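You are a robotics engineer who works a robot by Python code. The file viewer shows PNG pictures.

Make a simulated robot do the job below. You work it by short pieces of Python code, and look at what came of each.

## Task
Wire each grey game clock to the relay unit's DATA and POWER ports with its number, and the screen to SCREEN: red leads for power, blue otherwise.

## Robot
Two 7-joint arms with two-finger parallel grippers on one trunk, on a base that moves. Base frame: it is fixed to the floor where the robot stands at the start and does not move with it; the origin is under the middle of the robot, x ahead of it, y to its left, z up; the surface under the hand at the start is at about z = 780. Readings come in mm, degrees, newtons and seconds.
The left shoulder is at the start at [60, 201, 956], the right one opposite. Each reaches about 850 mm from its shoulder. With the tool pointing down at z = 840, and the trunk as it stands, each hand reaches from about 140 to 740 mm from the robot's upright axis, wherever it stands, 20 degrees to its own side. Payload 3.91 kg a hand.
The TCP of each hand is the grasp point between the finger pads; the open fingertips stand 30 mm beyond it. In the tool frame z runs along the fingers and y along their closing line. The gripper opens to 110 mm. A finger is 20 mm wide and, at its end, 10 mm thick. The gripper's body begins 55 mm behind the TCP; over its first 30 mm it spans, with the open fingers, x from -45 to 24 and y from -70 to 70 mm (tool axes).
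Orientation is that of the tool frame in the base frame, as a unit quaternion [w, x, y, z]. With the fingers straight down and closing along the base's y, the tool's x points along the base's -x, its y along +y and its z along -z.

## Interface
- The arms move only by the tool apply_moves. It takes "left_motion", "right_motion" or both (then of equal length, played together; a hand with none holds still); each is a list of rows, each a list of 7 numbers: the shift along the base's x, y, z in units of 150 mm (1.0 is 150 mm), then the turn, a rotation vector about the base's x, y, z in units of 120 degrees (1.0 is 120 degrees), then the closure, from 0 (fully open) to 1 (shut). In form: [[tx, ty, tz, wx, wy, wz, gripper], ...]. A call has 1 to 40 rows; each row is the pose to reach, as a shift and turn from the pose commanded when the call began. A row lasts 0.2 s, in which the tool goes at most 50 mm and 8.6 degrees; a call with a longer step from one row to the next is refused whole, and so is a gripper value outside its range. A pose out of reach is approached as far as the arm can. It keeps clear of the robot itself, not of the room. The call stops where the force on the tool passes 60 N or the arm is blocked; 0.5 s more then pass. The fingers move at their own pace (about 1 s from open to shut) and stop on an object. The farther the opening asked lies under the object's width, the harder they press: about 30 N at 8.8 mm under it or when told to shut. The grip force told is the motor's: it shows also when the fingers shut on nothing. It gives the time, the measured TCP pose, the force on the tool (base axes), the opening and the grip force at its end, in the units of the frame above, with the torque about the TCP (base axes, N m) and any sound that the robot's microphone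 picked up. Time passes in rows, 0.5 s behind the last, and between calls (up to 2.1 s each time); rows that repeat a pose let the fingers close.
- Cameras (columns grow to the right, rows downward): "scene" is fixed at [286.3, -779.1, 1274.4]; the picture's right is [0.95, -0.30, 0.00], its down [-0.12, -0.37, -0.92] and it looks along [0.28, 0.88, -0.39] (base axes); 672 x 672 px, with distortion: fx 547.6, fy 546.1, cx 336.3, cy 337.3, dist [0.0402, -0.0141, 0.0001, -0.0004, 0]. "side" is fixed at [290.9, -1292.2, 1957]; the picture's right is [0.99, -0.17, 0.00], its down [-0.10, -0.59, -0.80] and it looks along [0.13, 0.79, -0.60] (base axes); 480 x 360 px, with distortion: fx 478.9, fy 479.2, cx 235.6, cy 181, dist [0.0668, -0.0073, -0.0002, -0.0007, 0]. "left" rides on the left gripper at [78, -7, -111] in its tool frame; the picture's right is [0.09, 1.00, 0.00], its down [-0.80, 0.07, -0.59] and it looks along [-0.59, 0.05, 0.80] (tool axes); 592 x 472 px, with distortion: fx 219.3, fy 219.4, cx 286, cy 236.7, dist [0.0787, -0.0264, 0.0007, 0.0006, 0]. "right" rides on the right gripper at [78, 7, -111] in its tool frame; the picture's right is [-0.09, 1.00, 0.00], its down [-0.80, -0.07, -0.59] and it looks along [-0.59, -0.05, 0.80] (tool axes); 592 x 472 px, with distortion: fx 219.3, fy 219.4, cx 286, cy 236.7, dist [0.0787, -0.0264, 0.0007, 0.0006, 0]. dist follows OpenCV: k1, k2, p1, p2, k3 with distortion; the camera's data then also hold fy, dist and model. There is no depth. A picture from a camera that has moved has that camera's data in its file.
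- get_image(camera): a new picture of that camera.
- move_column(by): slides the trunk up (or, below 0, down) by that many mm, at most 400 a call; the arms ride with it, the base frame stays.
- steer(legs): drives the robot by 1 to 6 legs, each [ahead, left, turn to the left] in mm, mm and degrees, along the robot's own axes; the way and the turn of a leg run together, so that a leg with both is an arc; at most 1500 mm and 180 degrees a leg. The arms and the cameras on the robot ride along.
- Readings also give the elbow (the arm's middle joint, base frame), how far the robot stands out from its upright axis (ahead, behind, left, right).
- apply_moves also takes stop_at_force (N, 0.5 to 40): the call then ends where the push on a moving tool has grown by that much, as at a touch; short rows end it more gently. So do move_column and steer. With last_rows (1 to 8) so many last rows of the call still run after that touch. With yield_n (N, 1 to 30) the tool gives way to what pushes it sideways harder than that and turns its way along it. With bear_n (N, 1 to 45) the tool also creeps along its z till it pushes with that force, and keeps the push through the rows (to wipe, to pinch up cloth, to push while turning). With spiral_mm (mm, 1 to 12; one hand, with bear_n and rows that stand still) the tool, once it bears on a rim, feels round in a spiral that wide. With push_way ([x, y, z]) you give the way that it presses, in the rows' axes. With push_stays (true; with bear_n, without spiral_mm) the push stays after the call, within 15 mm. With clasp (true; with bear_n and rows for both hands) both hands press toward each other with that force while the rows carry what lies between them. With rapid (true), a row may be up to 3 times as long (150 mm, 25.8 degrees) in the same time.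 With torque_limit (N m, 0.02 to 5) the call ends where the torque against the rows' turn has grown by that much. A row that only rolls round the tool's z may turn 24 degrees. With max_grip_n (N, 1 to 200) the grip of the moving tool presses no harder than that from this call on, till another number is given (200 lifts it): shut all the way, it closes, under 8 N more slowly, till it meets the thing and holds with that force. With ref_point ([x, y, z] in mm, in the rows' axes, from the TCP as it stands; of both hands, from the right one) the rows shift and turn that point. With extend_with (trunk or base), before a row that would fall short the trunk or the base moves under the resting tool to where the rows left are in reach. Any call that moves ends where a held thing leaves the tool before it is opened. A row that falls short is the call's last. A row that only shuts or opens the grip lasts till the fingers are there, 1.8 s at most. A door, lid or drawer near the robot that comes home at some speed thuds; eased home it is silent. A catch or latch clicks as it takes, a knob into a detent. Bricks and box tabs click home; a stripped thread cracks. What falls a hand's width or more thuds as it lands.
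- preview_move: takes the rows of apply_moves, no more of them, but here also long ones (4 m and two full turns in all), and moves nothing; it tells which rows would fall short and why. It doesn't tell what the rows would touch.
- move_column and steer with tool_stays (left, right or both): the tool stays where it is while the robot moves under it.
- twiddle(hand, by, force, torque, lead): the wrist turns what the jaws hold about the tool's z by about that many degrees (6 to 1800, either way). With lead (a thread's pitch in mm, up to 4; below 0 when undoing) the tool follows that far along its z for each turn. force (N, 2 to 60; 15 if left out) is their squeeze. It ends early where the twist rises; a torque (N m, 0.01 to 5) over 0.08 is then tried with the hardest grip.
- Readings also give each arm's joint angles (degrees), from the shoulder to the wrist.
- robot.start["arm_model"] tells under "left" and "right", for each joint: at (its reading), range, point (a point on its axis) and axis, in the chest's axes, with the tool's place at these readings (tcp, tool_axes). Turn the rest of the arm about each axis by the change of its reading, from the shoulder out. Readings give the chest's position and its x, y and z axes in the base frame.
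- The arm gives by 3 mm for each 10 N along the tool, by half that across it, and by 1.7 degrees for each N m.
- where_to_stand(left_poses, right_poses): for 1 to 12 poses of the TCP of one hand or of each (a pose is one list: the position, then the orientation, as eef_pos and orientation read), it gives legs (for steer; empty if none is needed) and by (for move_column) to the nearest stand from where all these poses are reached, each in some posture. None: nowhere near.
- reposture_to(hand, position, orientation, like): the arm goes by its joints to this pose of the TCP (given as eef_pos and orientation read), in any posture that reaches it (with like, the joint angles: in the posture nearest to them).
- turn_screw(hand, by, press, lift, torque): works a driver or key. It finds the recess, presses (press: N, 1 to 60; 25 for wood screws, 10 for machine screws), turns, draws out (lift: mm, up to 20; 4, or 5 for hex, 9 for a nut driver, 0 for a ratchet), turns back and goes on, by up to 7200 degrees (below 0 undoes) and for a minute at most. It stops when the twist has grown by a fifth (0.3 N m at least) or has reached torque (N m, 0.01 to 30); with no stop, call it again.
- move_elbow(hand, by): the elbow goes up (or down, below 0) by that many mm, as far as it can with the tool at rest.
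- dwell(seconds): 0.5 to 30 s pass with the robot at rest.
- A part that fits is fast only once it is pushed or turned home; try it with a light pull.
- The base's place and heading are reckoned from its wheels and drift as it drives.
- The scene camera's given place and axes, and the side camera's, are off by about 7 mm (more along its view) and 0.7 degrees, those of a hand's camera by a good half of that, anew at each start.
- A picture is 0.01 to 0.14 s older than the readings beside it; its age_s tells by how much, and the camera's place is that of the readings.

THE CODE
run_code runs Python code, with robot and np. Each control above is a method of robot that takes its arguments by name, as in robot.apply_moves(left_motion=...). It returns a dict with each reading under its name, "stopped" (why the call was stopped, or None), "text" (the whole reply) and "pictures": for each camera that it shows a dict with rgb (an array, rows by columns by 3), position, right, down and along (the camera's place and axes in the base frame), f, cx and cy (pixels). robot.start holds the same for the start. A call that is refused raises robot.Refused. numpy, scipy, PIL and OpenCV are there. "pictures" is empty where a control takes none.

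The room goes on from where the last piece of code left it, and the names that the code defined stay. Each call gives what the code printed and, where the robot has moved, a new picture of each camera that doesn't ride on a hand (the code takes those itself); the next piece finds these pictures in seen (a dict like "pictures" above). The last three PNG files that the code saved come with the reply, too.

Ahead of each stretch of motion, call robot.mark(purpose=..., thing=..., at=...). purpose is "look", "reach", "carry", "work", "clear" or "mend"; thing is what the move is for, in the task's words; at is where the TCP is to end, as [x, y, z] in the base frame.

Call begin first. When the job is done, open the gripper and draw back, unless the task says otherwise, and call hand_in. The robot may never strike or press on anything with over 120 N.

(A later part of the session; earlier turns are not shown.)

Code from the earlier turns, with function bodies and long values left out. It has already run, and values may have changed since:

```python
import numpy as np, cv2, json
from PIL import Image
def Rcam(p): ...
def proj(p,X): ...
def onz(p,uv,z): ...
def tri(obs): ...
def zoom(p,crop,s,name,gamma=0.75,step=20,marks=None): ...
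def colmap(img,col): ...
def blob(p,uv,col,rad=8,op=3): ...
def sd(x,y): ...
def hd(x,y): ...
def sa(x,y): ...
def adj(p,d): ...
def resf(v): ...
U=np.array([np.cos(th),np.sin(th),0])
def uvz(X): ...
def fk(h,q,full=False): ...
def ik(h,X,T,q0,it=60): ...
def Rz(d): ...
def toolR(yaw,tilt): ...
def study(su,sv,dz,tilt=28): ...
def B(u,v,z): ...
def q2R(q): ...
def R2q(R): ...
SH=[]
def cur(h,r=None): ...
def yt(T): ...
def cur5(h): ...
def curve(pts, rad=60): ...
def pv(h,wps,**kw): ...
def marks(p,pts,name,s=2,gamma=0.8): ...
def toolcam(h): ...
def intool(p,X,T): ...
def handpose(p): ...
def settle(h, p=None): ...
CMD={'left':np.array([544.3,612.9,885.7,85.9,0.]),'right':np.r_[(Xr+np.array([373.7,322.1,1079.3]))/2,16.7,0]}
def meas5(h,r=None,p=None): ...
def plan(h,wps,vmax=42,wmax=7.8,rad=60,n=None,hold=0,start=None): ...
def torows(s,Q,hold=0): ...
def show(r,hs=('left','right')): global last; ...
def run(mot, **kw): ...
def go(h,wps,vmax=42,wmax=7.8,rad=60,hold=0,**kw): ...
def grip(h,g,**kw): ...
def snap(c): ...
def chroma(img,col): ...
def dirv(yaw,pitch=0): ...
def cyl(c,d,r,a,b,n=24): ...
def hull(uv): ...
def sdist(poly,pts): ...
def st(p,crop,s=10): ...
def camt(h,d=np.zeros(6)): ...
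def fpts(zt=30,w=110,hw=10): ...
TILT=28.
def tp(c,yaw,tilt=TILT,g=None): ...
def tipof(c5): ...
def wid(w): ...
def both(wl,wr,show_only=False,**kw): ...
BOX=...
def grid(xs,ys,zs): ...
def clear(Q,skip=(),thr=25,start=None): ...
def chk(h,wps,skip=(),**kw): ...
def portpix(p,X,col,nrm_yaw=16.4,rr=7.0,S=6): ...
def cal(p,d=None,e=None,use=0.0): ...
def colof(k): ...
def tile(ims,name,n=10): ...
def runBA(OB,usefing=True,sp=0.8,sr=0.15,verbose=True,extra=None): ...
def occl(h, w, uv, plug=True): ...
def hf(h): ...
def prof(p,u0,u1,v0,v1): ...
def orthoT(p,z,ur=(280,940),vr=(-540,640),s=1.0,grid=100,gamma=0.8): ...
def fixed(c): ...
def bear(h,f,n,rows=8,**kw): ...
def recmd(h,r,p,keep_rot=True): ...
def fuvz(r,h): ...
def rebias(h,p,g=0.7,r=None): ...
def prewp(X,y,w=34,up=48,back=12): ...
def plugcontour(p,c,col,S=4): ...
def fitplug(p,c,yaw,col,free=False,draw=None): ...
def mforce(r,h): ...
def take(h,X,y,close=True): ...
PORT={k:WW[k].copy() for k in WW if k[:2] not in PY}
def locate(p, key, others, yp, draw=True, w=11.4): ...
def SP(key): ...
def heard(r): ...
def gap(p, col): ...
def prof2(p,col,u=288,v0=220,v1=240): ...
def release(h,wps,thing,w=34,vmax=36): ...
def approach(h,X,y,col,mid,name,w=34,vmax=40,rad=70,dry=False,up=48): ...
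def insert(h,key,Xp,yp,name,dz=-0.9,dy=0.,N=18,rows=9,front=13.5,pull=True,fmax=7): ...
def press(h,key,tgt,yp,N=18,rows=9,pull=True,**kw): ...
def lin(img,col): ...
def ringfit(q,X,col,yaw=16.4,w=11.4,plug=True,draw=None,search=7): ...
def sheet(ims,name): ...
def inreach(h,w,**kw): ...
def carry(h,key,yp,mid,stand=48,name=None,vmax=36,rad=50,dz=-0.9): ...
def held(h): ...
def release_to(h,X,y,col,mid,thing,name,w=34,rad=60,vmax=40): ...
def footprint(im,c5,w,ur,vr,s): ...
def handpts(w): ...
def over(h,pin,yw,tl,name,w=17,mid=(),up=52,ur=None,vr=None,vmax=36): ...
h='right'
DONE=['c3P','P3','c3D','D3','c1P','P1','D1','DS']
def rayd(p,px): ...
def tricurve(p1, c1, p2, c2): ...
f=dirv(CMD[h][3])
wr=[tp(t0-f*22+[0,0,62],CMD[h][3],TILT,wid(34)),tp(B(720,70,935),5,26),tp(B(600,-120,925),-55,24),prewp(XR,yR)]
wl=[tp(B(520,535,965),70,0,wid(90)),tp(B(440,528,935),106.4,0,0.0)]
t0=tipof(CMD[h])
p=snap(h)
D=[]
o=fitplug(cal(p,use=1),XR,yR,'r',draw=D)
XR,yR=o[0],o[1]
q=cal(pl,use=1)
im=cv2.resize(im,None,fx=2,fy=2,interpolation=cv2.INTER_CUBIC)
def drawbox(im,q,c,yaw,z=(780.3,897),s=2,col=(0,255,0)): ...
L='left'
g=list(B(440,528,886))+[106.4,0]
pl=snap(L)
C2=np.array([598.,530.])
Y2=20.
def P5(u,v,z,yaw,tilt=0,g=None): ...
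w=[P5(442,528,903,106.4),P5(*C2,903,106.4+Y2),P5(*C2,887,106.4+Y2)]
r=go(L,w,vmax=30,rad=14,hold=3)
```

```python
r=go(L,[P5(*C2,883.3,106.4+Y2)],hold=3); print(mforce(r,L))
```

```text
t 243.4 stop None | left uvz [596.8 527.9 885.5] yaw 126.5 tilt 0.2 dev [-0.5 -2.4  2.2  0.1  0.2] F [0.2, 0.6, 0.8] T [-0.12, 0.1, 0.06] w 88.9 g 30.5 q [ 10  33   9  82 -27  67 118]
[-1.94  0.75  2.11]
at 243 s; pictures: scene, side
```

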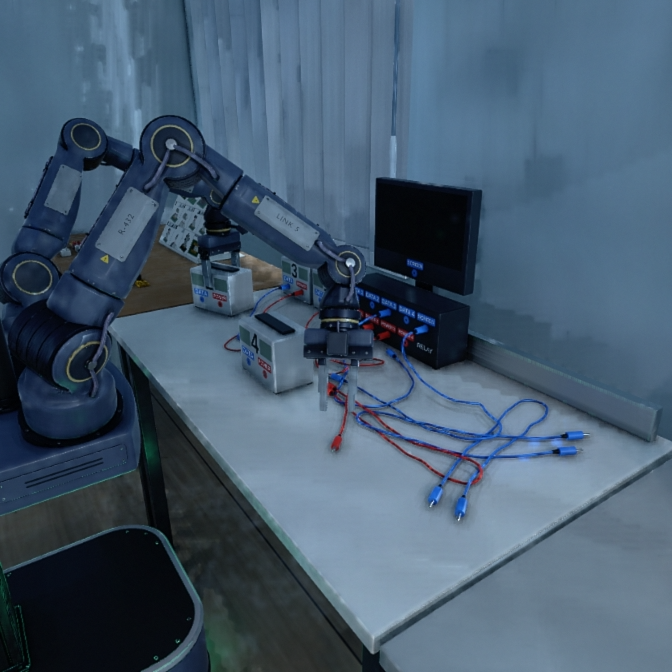

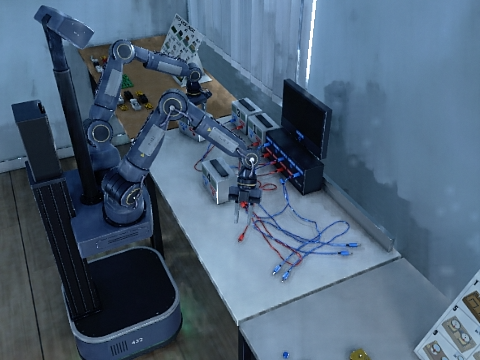

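```python
BOX['c2']=[C2[0],C2[1],45,74,780,906,Y2]
def c2pt(a,b,z,C=None,Y=None):
    C=C2 if C is None else C; Y=Y2 if Y is None else Y
    return B(*(C+Rz(Y)[:2,:2]@[a,b]),z)
yb=16.4+Y2
w=[P5(*C2,952,106.4+Y2,0,0.0),list(c2pt(40,0,962))+[yb+40,0,0.0],list(c2pt(66,0,948))+[yb,0,0.0],list(c2pt(63,0,862))+[yb,0,0.0],list(c2pt(55.5,0,852))+[yb,0,0.0]]
robot.mark(purpose='clear',thing='clock 2',at=w[0][:3])
grip(L,0.0)
print(chk(L,w,rad=18,vmax=34),inreach(L,w,rad=18,vmax=34))
rows,Q=plan(L,w,rad=18,vmax=34)
for q_ in Q: print(np.round(uvz(q_[:3])),round(q_[3]), end=' | '); clear([q_],thr=12)
```

```text
t 244.7 stop None | left uvz [597.9 528.  885.1] yaw 126.5 tilt 0.2 dev [ 0.5 -2.   1.8  0.1  0.2] F [0.4, 1.2, -0.2] T [0.03, 0.02, 0.0] w 110.0 g 0.0 q [ 10  33   9  82 -27  67 118]
left 17 rows clear: {('finger', 'c2'): (0.5, 16), ('body', 'c2'): (1.0, 16)}
{('finger', 'c2'): (0.5, 16), ('body', 'c2'): (1.0, 16)} True
[598. 530. 902.] 126 |  clear: {('finger', 'c2'): (10.0, 0)}
[598. 530. 936.] 126 |  clear: {('finger', 'c2'): (9.9, 0)}
[604. 532. 950.] 119 |  clear: {}
[609. 534. 955.] 111 |  clear: {}
[615. 536. 957.] 103 |  clear: {}
[621. 538. 958.] 96 |  clear: {}
[627. 540. 959.] 88 |  clear: {}
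[632. 542. 959.] 80 |  clear: {}
[638. 544. 959.] 72 |  clear: {}
[643. 546. 957.] 65 |  clear: {}
[648. 548. 955.] 57 |  clear: {}
[652. 550. 952.] 49 |  clear: {}
[657. 551. 945.] 41 |  clear: {('finger', 'c2'): (9.4, 0)}
[659. 552. 921.] 36 |  clear: {('finger', 'c2'): (10.1, 0)}
[658. 552. 887.] 36 |  clear: {('finger', 'c2'): (8.9, 0)}
[656. 551. 862.] 36 |  clear: {('finger', 'c2'): (6.5, 0), ('body', 'c2'): (11.1, 0)}
[650. 549. 852.] 36 |  clear: {('finger', 'c2'): (0.5, 0), ('body', 'c2'): (1.0, 0)}
at 245 s; pictures: scene, side
```

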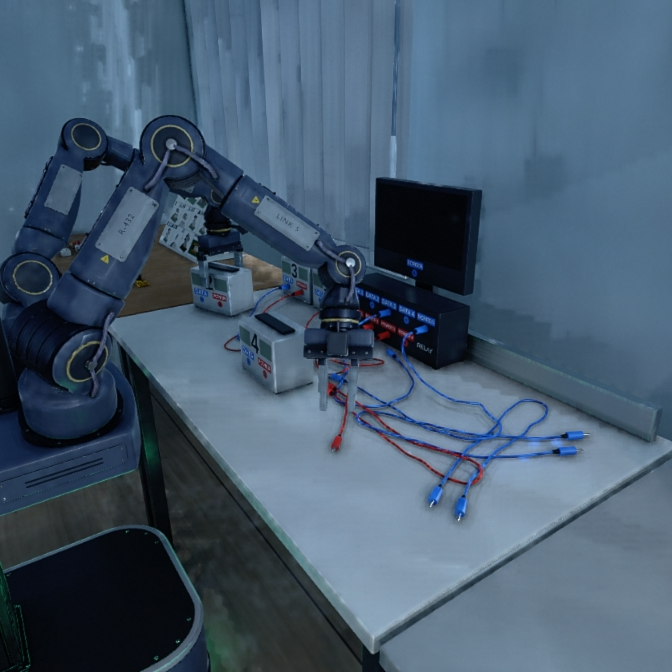

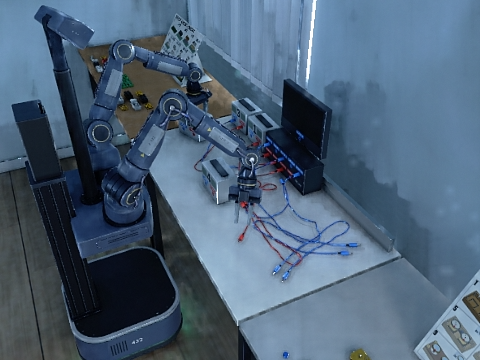

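```python
robot.mark(purpose='reach',thing='back of clock 2, to steady it',at=w[-1][:3])
r=go(L,w,rad=18,vmax=34,hold=1)
pl=snap(L); im=cv2.resize(pl['rgb'],None,fx=2,fy=2,interpolation=cv2.INTER_CUBIC); Image.fromarray(drawbox(im,cal(pl,use=1),C2,Y2,z=(780.3,894))).save('b.png')
robot.mark(purpose='reach',thing='red lead for clock 2',at=tp(XR,yR)[:3])
p=take(h,XR,-118.5); print(held(h)); sheet([st(p,(235,150,345,260),6)],'a.png')
```

```text
t 248.4 stop None | left uvz [649.3 546.7 851.3] yaw 36.4 tilt -0.0 dev [-0.2 -2.4 -0.7 -0.  -0. ] F [0.4, -0.8, -0.5] T [0.02, -0.01, 0.06] w 110.0 g 0.2 q [ 20  45  23  69 -38  72  30]
 pic 93 left dev [-0.2 -0.5  0.9 -0.1  0. ]
t 250.1 stop None | right uvz [ 481.5 -201.4  811.6] yaw -118.4 tilt 28.3 dev [-0.8  0.5  0.7  0.1  0.3] F [-0.4, -0.6, 5.3] T [0.0, 0.08, 0.01] w 33.3 g 0.1 q [-16  47 -57  93  -8  56 114]
  Fz 4.55
t 250.7 stop None | right uvz [ 481.1 -200.6  811.6] yaw -118.4 tilt 28.0 dev [-1.4  1.1 -0.8  0.1  0. ] F [0.1, 0.3, 0.1] T [-0.02, 0.02, -0.01] w 12.0 g 25.9 q [-16  47 -57  93  -8  56 114]
  tip z 785.9607142857143
 pic 94 right dev [ 0.1  2.8 -0.2  0.1  0. ]
True
at 251 s; pictures: scene, side, b.png, a.png
```

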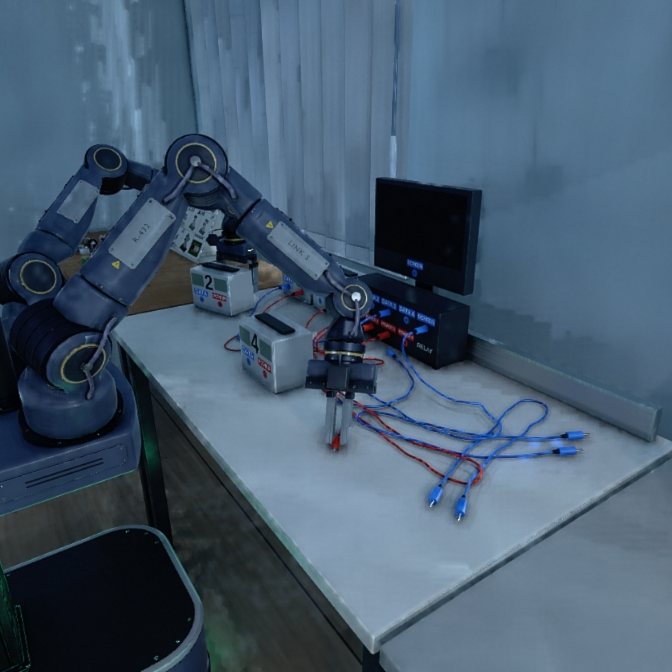

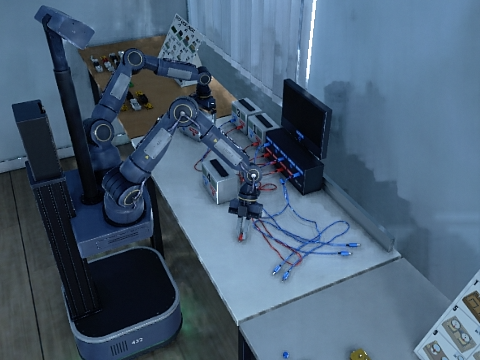

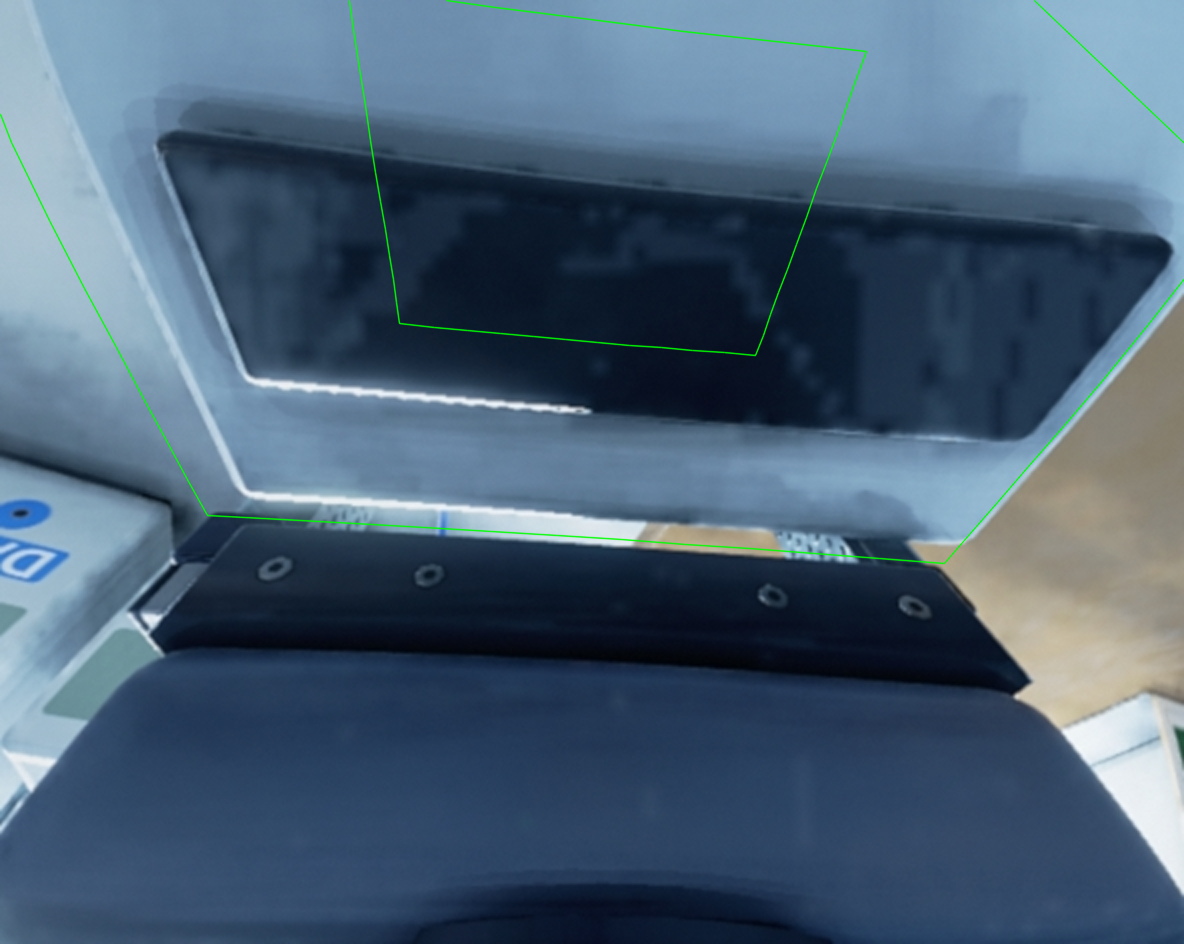

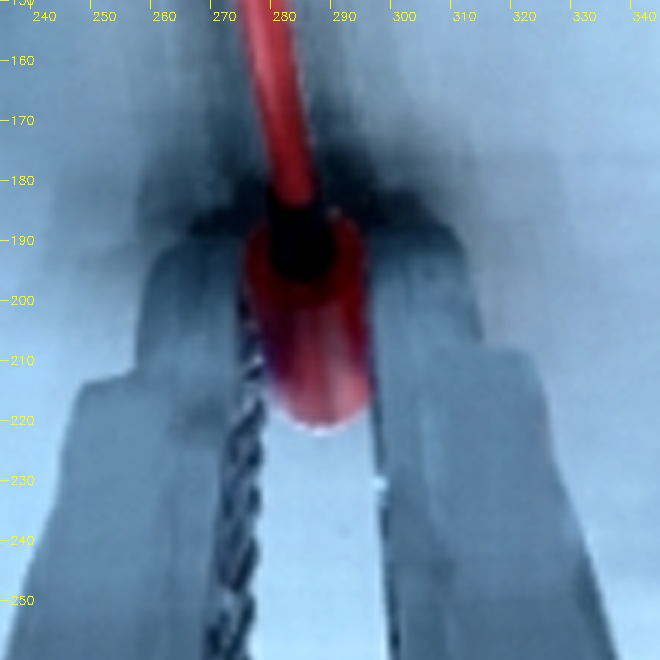

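```python
PORT['c2P']=c2pt(-44.5,-32,809.5); PORT['c2D']=c2pt(-44.5,40,809.5)
t0=tipof(CMD[h]); y0=CMD[h][3]
w1=[tp(t0+[0,0,75]+U*10,y0+10),tp(B(630,-120,935),-45),tp(B(700,40,940),15),tp(B(670,200,925),36.4),tp(B(610,300,900),36.4)]
w2=[tp(B(535,420,850),36.4),tp(PORT['c2P']-dirv(36.4)*48,36.4)]
print(chk(h,w1+w2,rad=50,vmax=38),inreach(h,w1+w2+[tp(PORT['c2P']-dirv(36.4)*10,36.4)],rad=50,vmax=38))
```

```text
right 32 rows clear: {('finger', 'table'): (7.6, 0)}
{('finger', 'table'): (7.6, 0)} True
at 251 s; pictures: scene, side
```

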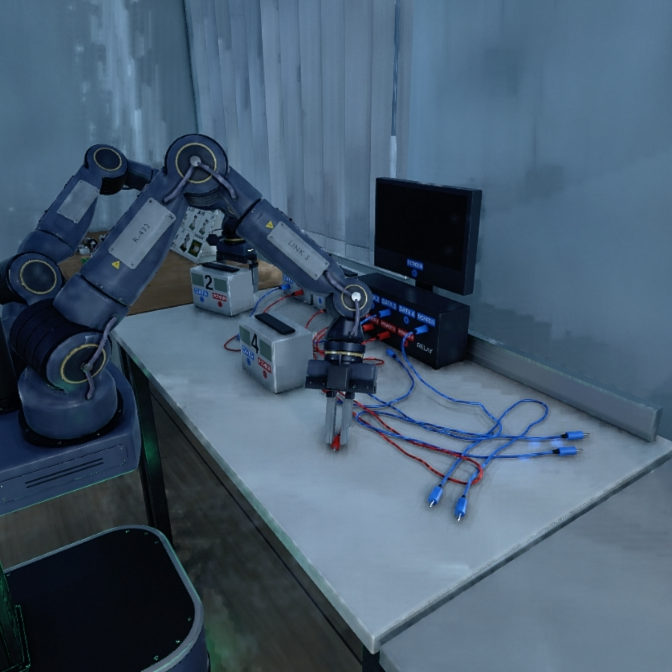

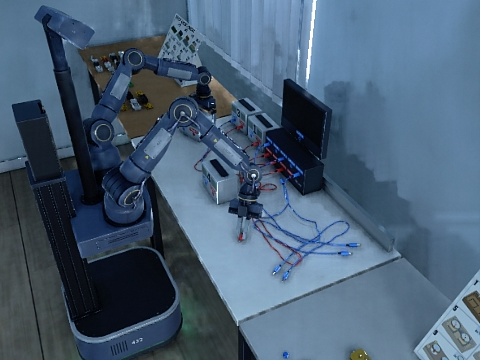

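```python
robot.mark(purpose='carry',thing='red lead for clock 2',at=tp(PORT['c2P']-dirv(36.4)*13,36.4)[:3])
r=go(h,w1,rad=50,vmax=38); p=snap(h)
Image.fromarray(cv2.resize(p['rgb'],None,fx=2,fy=2,interpolation=cv2.INTER_CUBIC)).save('a.png')
ps=fixed('scene'); Image.fromarray(st(ps,(220,250,450,450),5)).save('b.png')
```

```text
t 256.3 stop None | right uvz [595.3 296.  927.3] yaw 36.5 tilt 27.9 dev [-1.6  0.3  0.8  0.1 -0.1] F [0.1, 0.3, -0.9] T [0.02, 0.01, -0.02] w 11.4 g 29.7 q [-44  39 -13  91 -24  36  28]
 pic 95 right dev [-0.6  0.3  1.  -0.  -0.2]
at 257 s; pictures: scene, side, a.png, b.png
```

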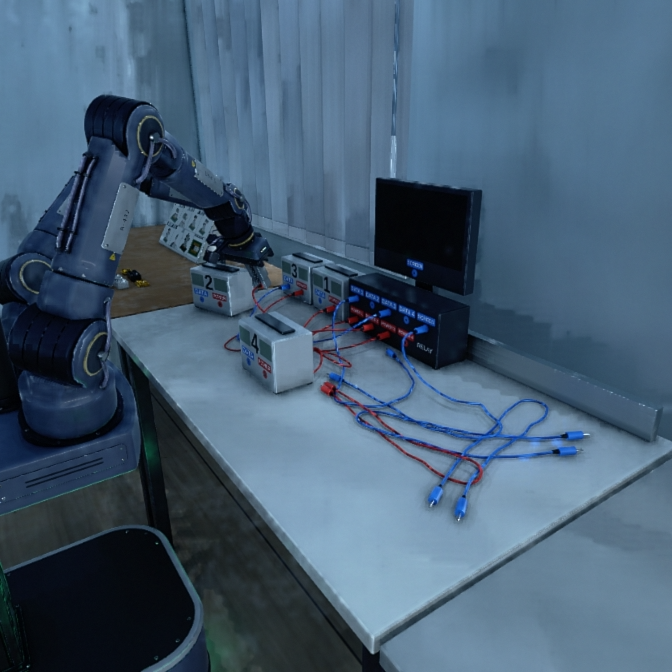

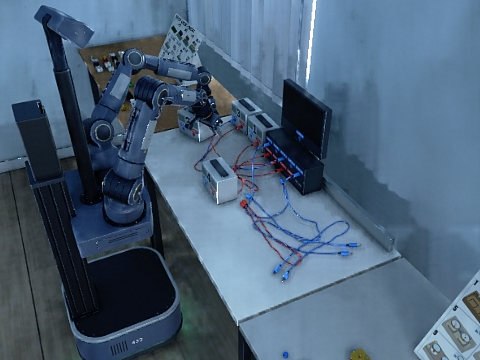

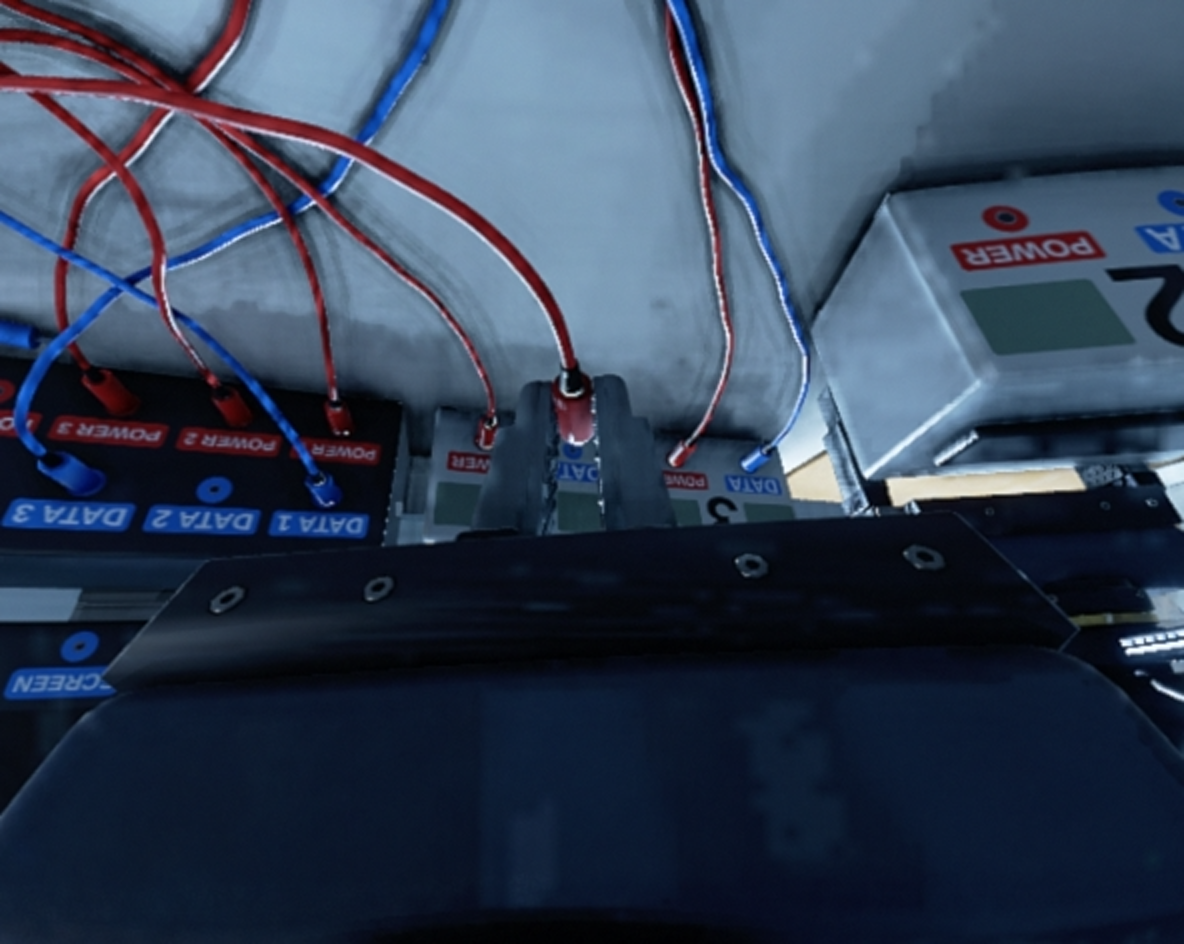

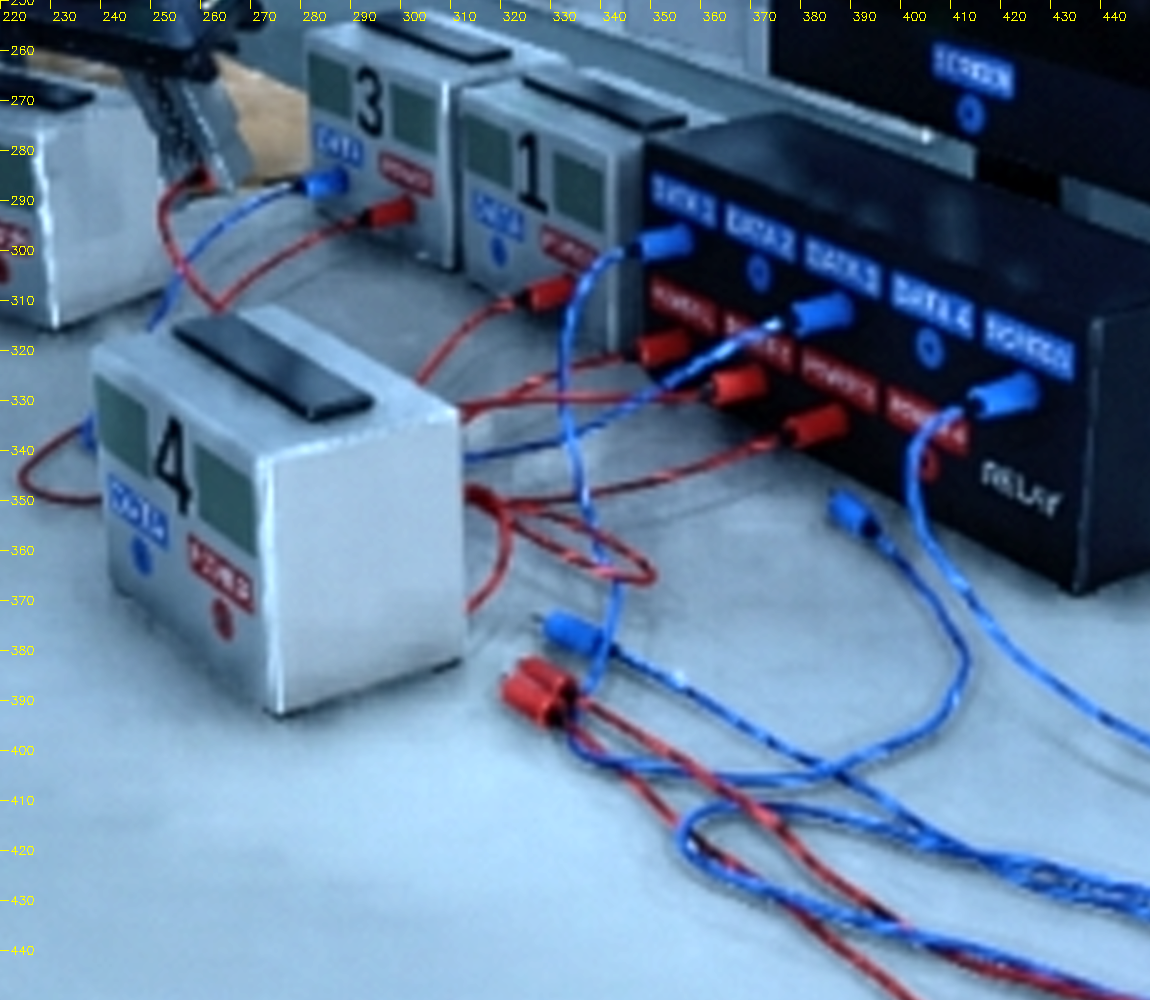

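```python
q=cal(p,use=1); Xe=onz(q,np.array([502.3,108.7]),809.5); print(uvz(Xe),uvz(PORT['c2P']))
d=(Xe-PORT['c2P']); d[2]=0
if np.linalg.norm(d)<12:
    PORT['c2P']=PORT['c2P']+d*0.7; PORT['c2D']=PORT['c2D']+d*0.7
    p=carry(h,'c2P',36.4,[tp(B(535,420,850),36.4)],name='red lead for clock 2',vmax=32)
    Xp,yp=locate(p,'c2P',['c2D'],36.4)
    Image.fromarray(cv2.resize(p['rgb'],None,fx=2,fy=2,interpolation=cv2.INTER_CUBIC)).save('b.png')
    ps=fixed('scene'); Image.fromarray(st(ps,(220,250,450,450),5)).save('c.png')
```

```text
[566.84 482.17 809.5 ] [567.13 484.71 809.5 ]
right 9 rows clear: {('finger', 'table'): (23.4, 8)}
t 259.0 stop None | right uvz [507.4 463.2 834.8] yaw 36.5 tilt 27.9 dev [-1.5  1.1 -0.3  0.1 -0.1] F [-0.3, 0.2, -0.7] T [0.01, -0.05, 0.0] w 11.4 g 30.6 q [-65  61 -17  84 -24  32  53]
 pic 96 right dev [-1.2  0.6  0.1 -0.  -0.1]
   c2P [291.55 235.14] 1.02 48 0.05
   c2D [376.41 229.13] 1.026 72 0.07
  port [567.58 483.57 809.99] yaw 36.4 +- [1.03 1.03 0.55 0.82] res [ 0.1 -0.  -0.  -0.   0.2 -0. ] rel to tip [48.84  0.38  1.39]
at 261 s; pictures: scene, side, a.png, b.png, c.png
```

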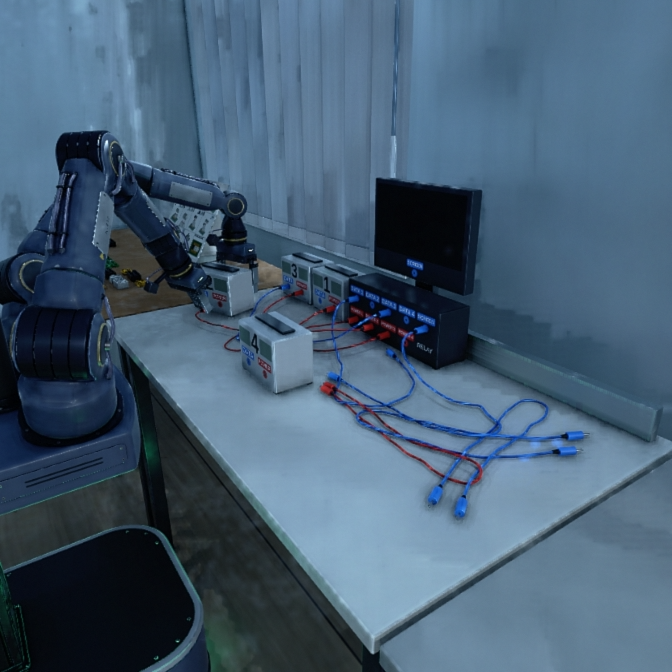

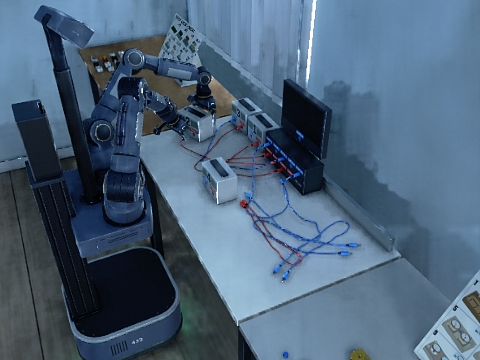

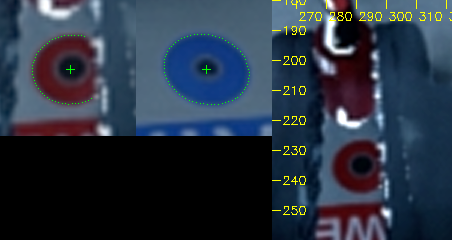

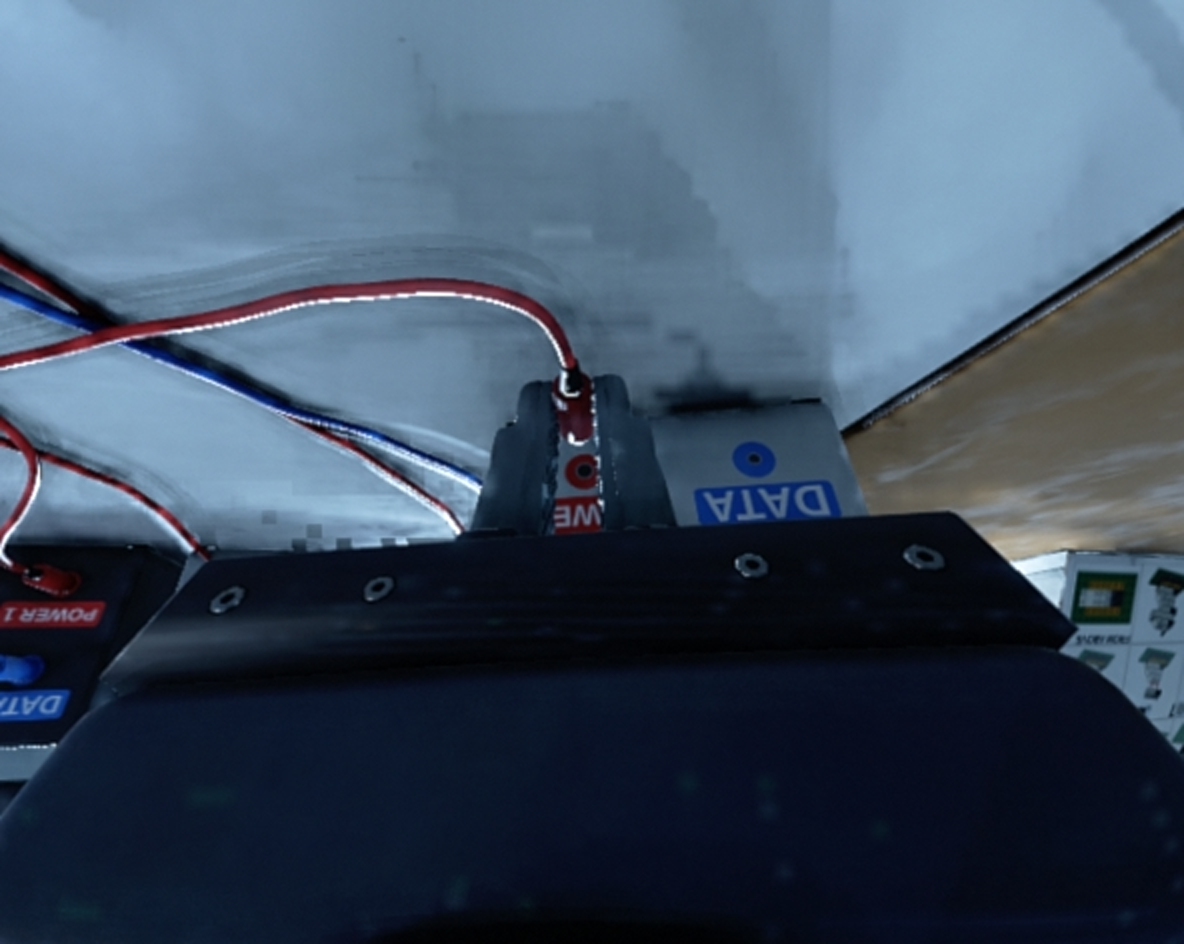

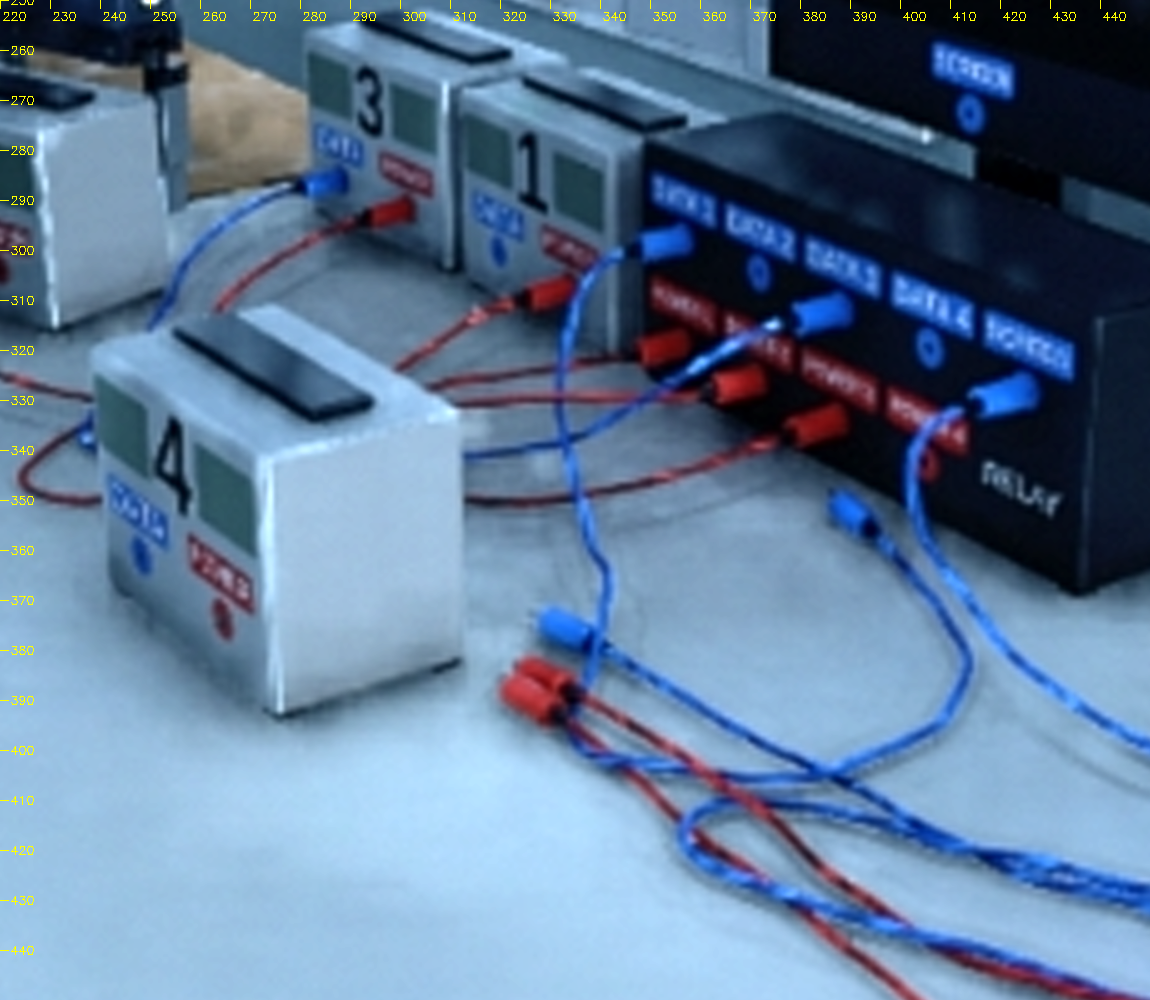

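```python
ok=insert(h,'c2P',Xp,36.4,'red lead into clock 2 POWER',dz=-0.8,dy=0.3,front=13.3); print(ok, last['left_wrist_force'])
```

```text
t 262.9 stop None | right uvz [534.3 472.8 834.8] yaw 36.5 tilt 27.7 dev [-2.2 -0.5 -0.9  0.1 -0.3] F [-4.6, -2.7, 0.1] T [-0.03, 0.07, 0.05] w 11.4 g 29.9 q [-61  63 -15  78 -23  34  49]
  lead-in force [-3.9  0.6  0.4]
t 264.9 stop None | right uvz [544.7 476.5 835.9] yaw 36.6 tilt 27.0 dev [ 6.7  6.   0.2  0.2 -1. ] F [-11.5, -10.3, 2.4] T [-0.2, 0.19, 0.04] w 11.4 g 30.0 q [-59  64 -14  74 -23  37  47]
  # heard: snap
 pic 97 right dev [ 6.6  5.8 -0.6  0.1 -1. ]
  heard ['heard: snap'] F [-15.4  -1.5   2.4] tip to first port place -10.4
t 266.4 stop None | right uvz [542.  475.9 834. ] yaw 36.7 tilt 27.9 dev [-0.2  1.4 -1.7  0.3 -0.1] F [0.4, -0.6, -1.0] T [-0.04, -0.01, 0.0] w 11.4 g 30.5 q [-60  64 -15  76 -23  35  48]
  pull [-0.1 -0.4 -0.5] []
 pic 98 right dev [ 0.8  1.6 -0.4  0.  -0.1]
True [2.4, 1.5, 0.0]
at 266 s; pictures: scene, side, b.png
```

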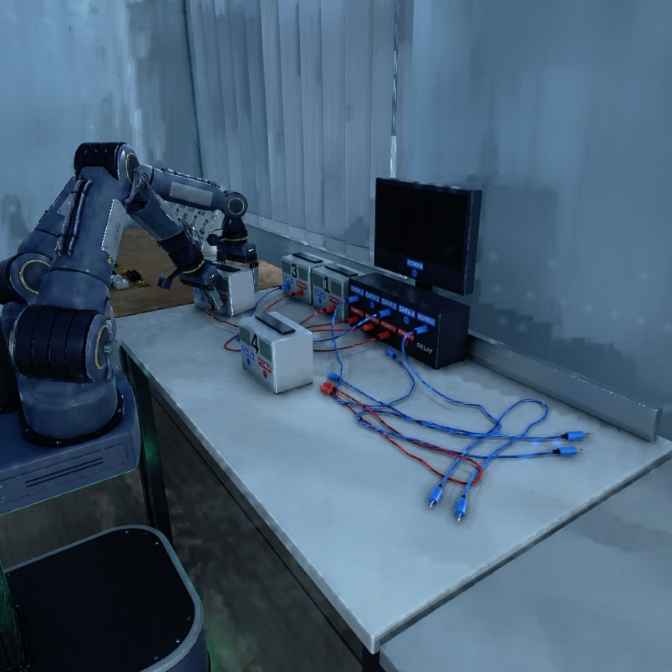

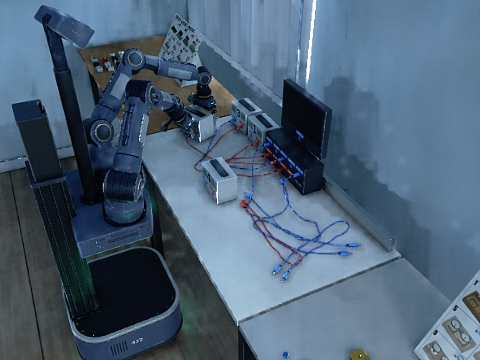

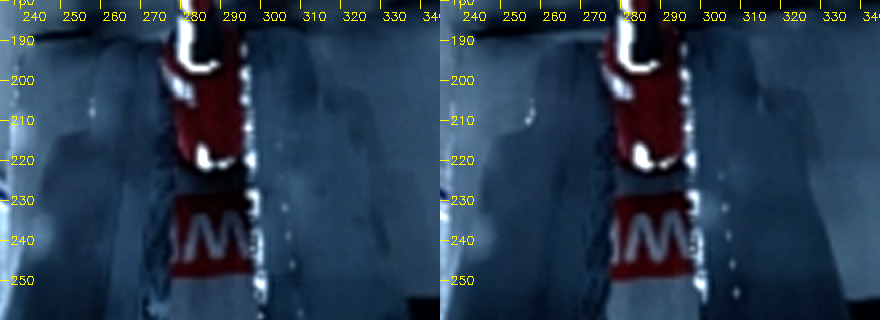

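```python
f=dirv(36.4); c=CMD[h]
r=go(h,[list(c[:3]-f*4)+list(c[3:])],vmax=3.5,hold=3); print((mforce(r,h)@Rz(36.4)).round(1),heard(r), r['left_wrist_force'])
p2=snap(h); sheet([st(SH[98],(235,180,345,260),5),st(p2,(235,180,345,260),5)],'b.png')
ps=fixed('scene'); Image.fromarray(orthoT(ps,783,(480,830),(-330,100),2.8,grid=20)).save('c.png')
```

```text
t 267.5 stop None | right uvz [539.9 474.1 834.9] yaw 36.6 tilt 28.1 dev [ 1.5  1.5 -0.8  0.2  0.1] F [2.2, 3.1, -1.5] T [0.07, -0.06, 0.06] w 11.4 g 29.7 q [-61  64 -15  77 -23  34  49]
[ 3.3  1.6 -0.7] [] [-0.4, -0.1, 0.4]
 pic 99 right dev [ 1.8  1.6 -0.2  0.1  0. ]
at 268 s; pictures: scene, side, b.png, c.png
```

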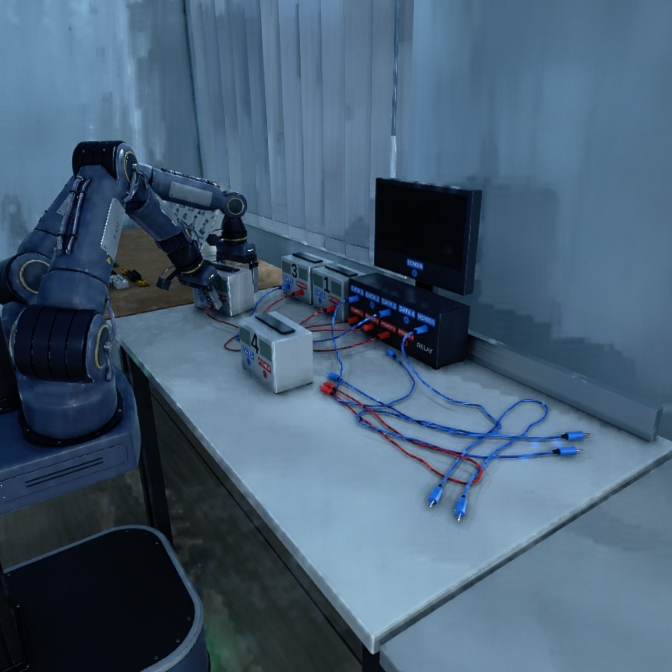

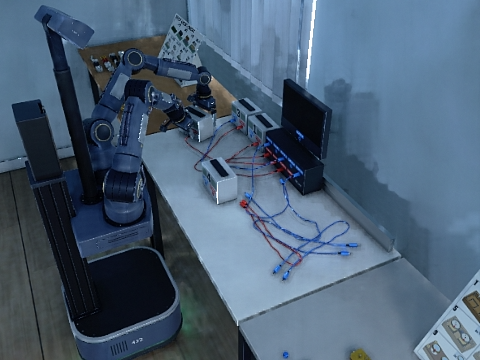

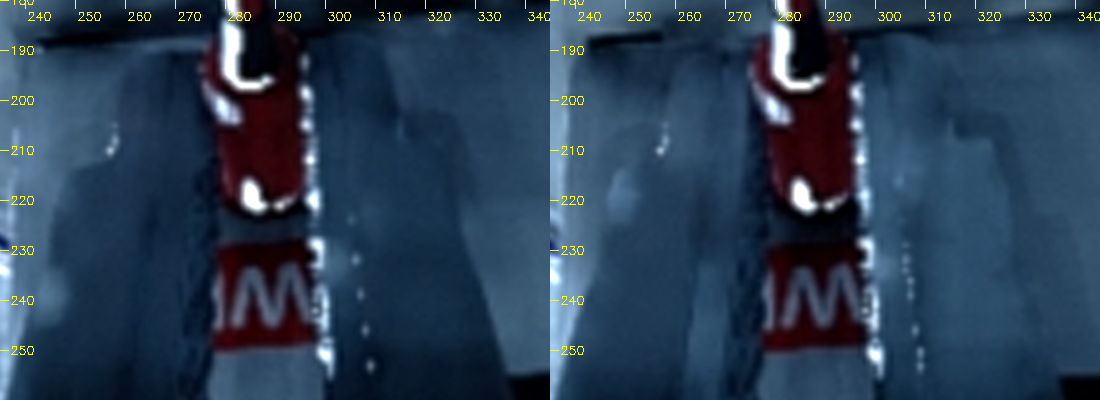

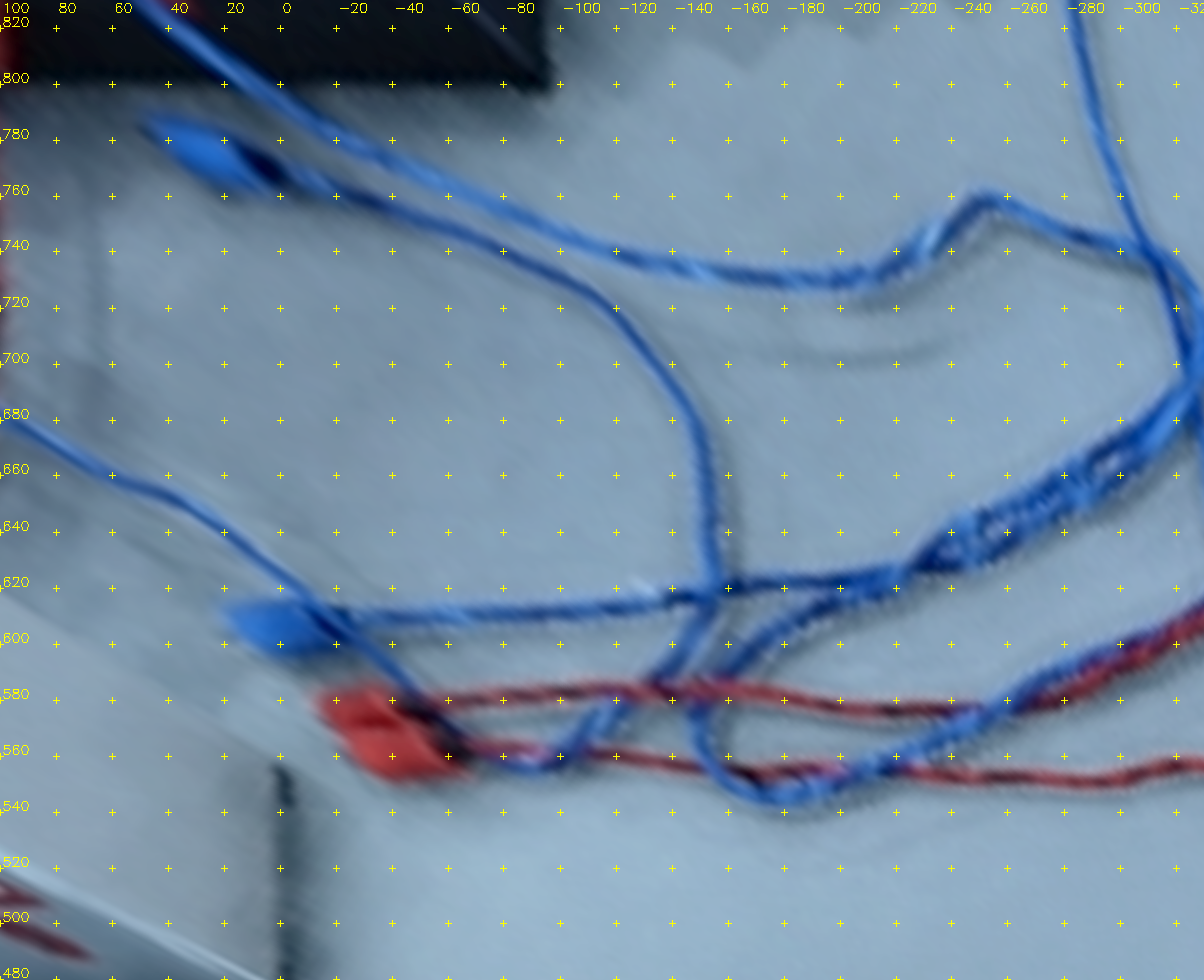

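```python
DONE.append('c2P')
t0=tipof(CMD[h]); f=dirv(36.4)
pin=B(578,-87,783)
mid=[tp(t0-f*30+[0,0,70],36.4,TILT,wid(30)),tp(B(560,300,950),48,20),tp(B(600,60,965),80,6),tp(B(582,-80,925),104,-4)]
w=mid+[tp(pin+[0,0,52],106.4,-6,wid(13))]
print(chk(h,w,vmax=40),inreach(h,w+[tp(pin,106.4,-6)],vmax=40))
```

```text
right 20 rows clear: {('finger', 'c2'): (10.6, 0), ('body', 'c2'): (20.4, 0)}
{('finger', 'c2'): (10.6, 0), ('body', 'c2'): (20.4, 0)} True
at 268 s; pictures: scene, side
```

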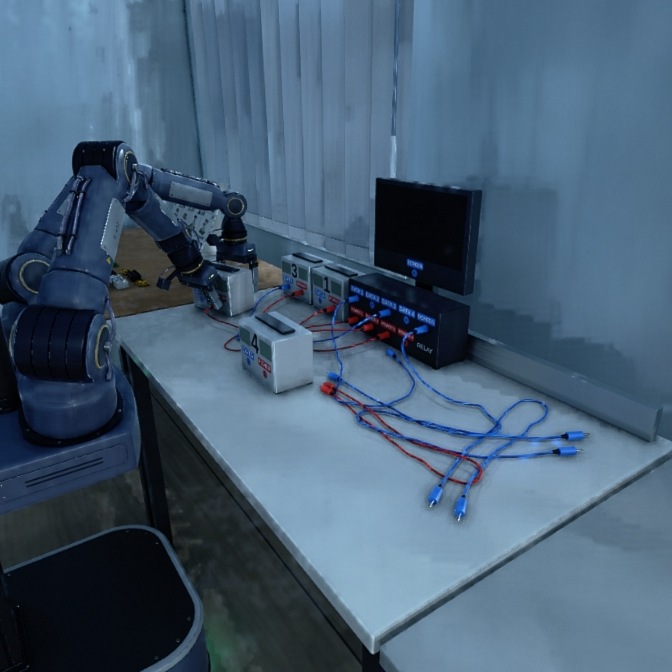

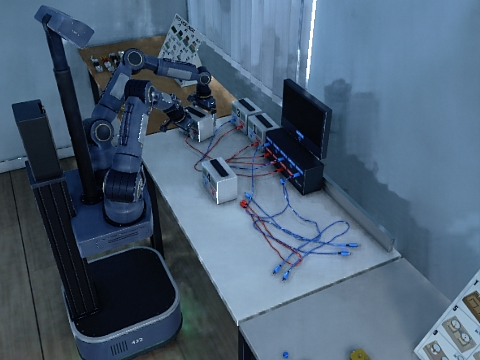

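```python
robot.mark(purpose='clear',thing='red lead in clock 2 POWER',at=mid[0][:3])
r=grip(h,wid(30)); p=snap(h); rebias(h,p,0.7)
p=over(h,pin,106.4,-6,'red lead for clock 4',w=13,mid=mid,vmax=40)
Image.fromarray(cv2.resize(p['rgb'],None,fx=2,fy=2,interpolation=cv2.INTER_CUBIC)).save('b.png')
```

```text
t 268.3 stop None | right uvz [538.8 473.7 835.9] yaw 36.6 tilt 28.1 dev [0.5 0.7 0.2 0.2 0.1] F [0.5, 0.2, -0.9] T [-0.01, 0.01, 0.0] w 29.8 g 0.0 q [-61  64 -15  77 -23  34  49]
 pic 100 right dev [-0.4  1.5 -1.3  0.1 -0.1]
right 20 rows clear: {('finger', 'c2'): (10.1, 0), ('body', 'c2'): (19.9, 0)}
t 272.8 stop None | right uvz [577.2 -83.9 864.2] yaw 106.3 tilt -5.8 dev [-0.8 -0.2 -0.6 -0.1  0.2] F [0.5, 0.1, -0.4] T [0.02, 0.02, -0.03] w 13.3 g 0.1 q [  5  30  -4  89 -28  60 -84]
 pic 101 right dev [-0.2  0.  -1.4 -0.  -0.1]
at 273 s; pictures: scene, side, a.png, b.png
```

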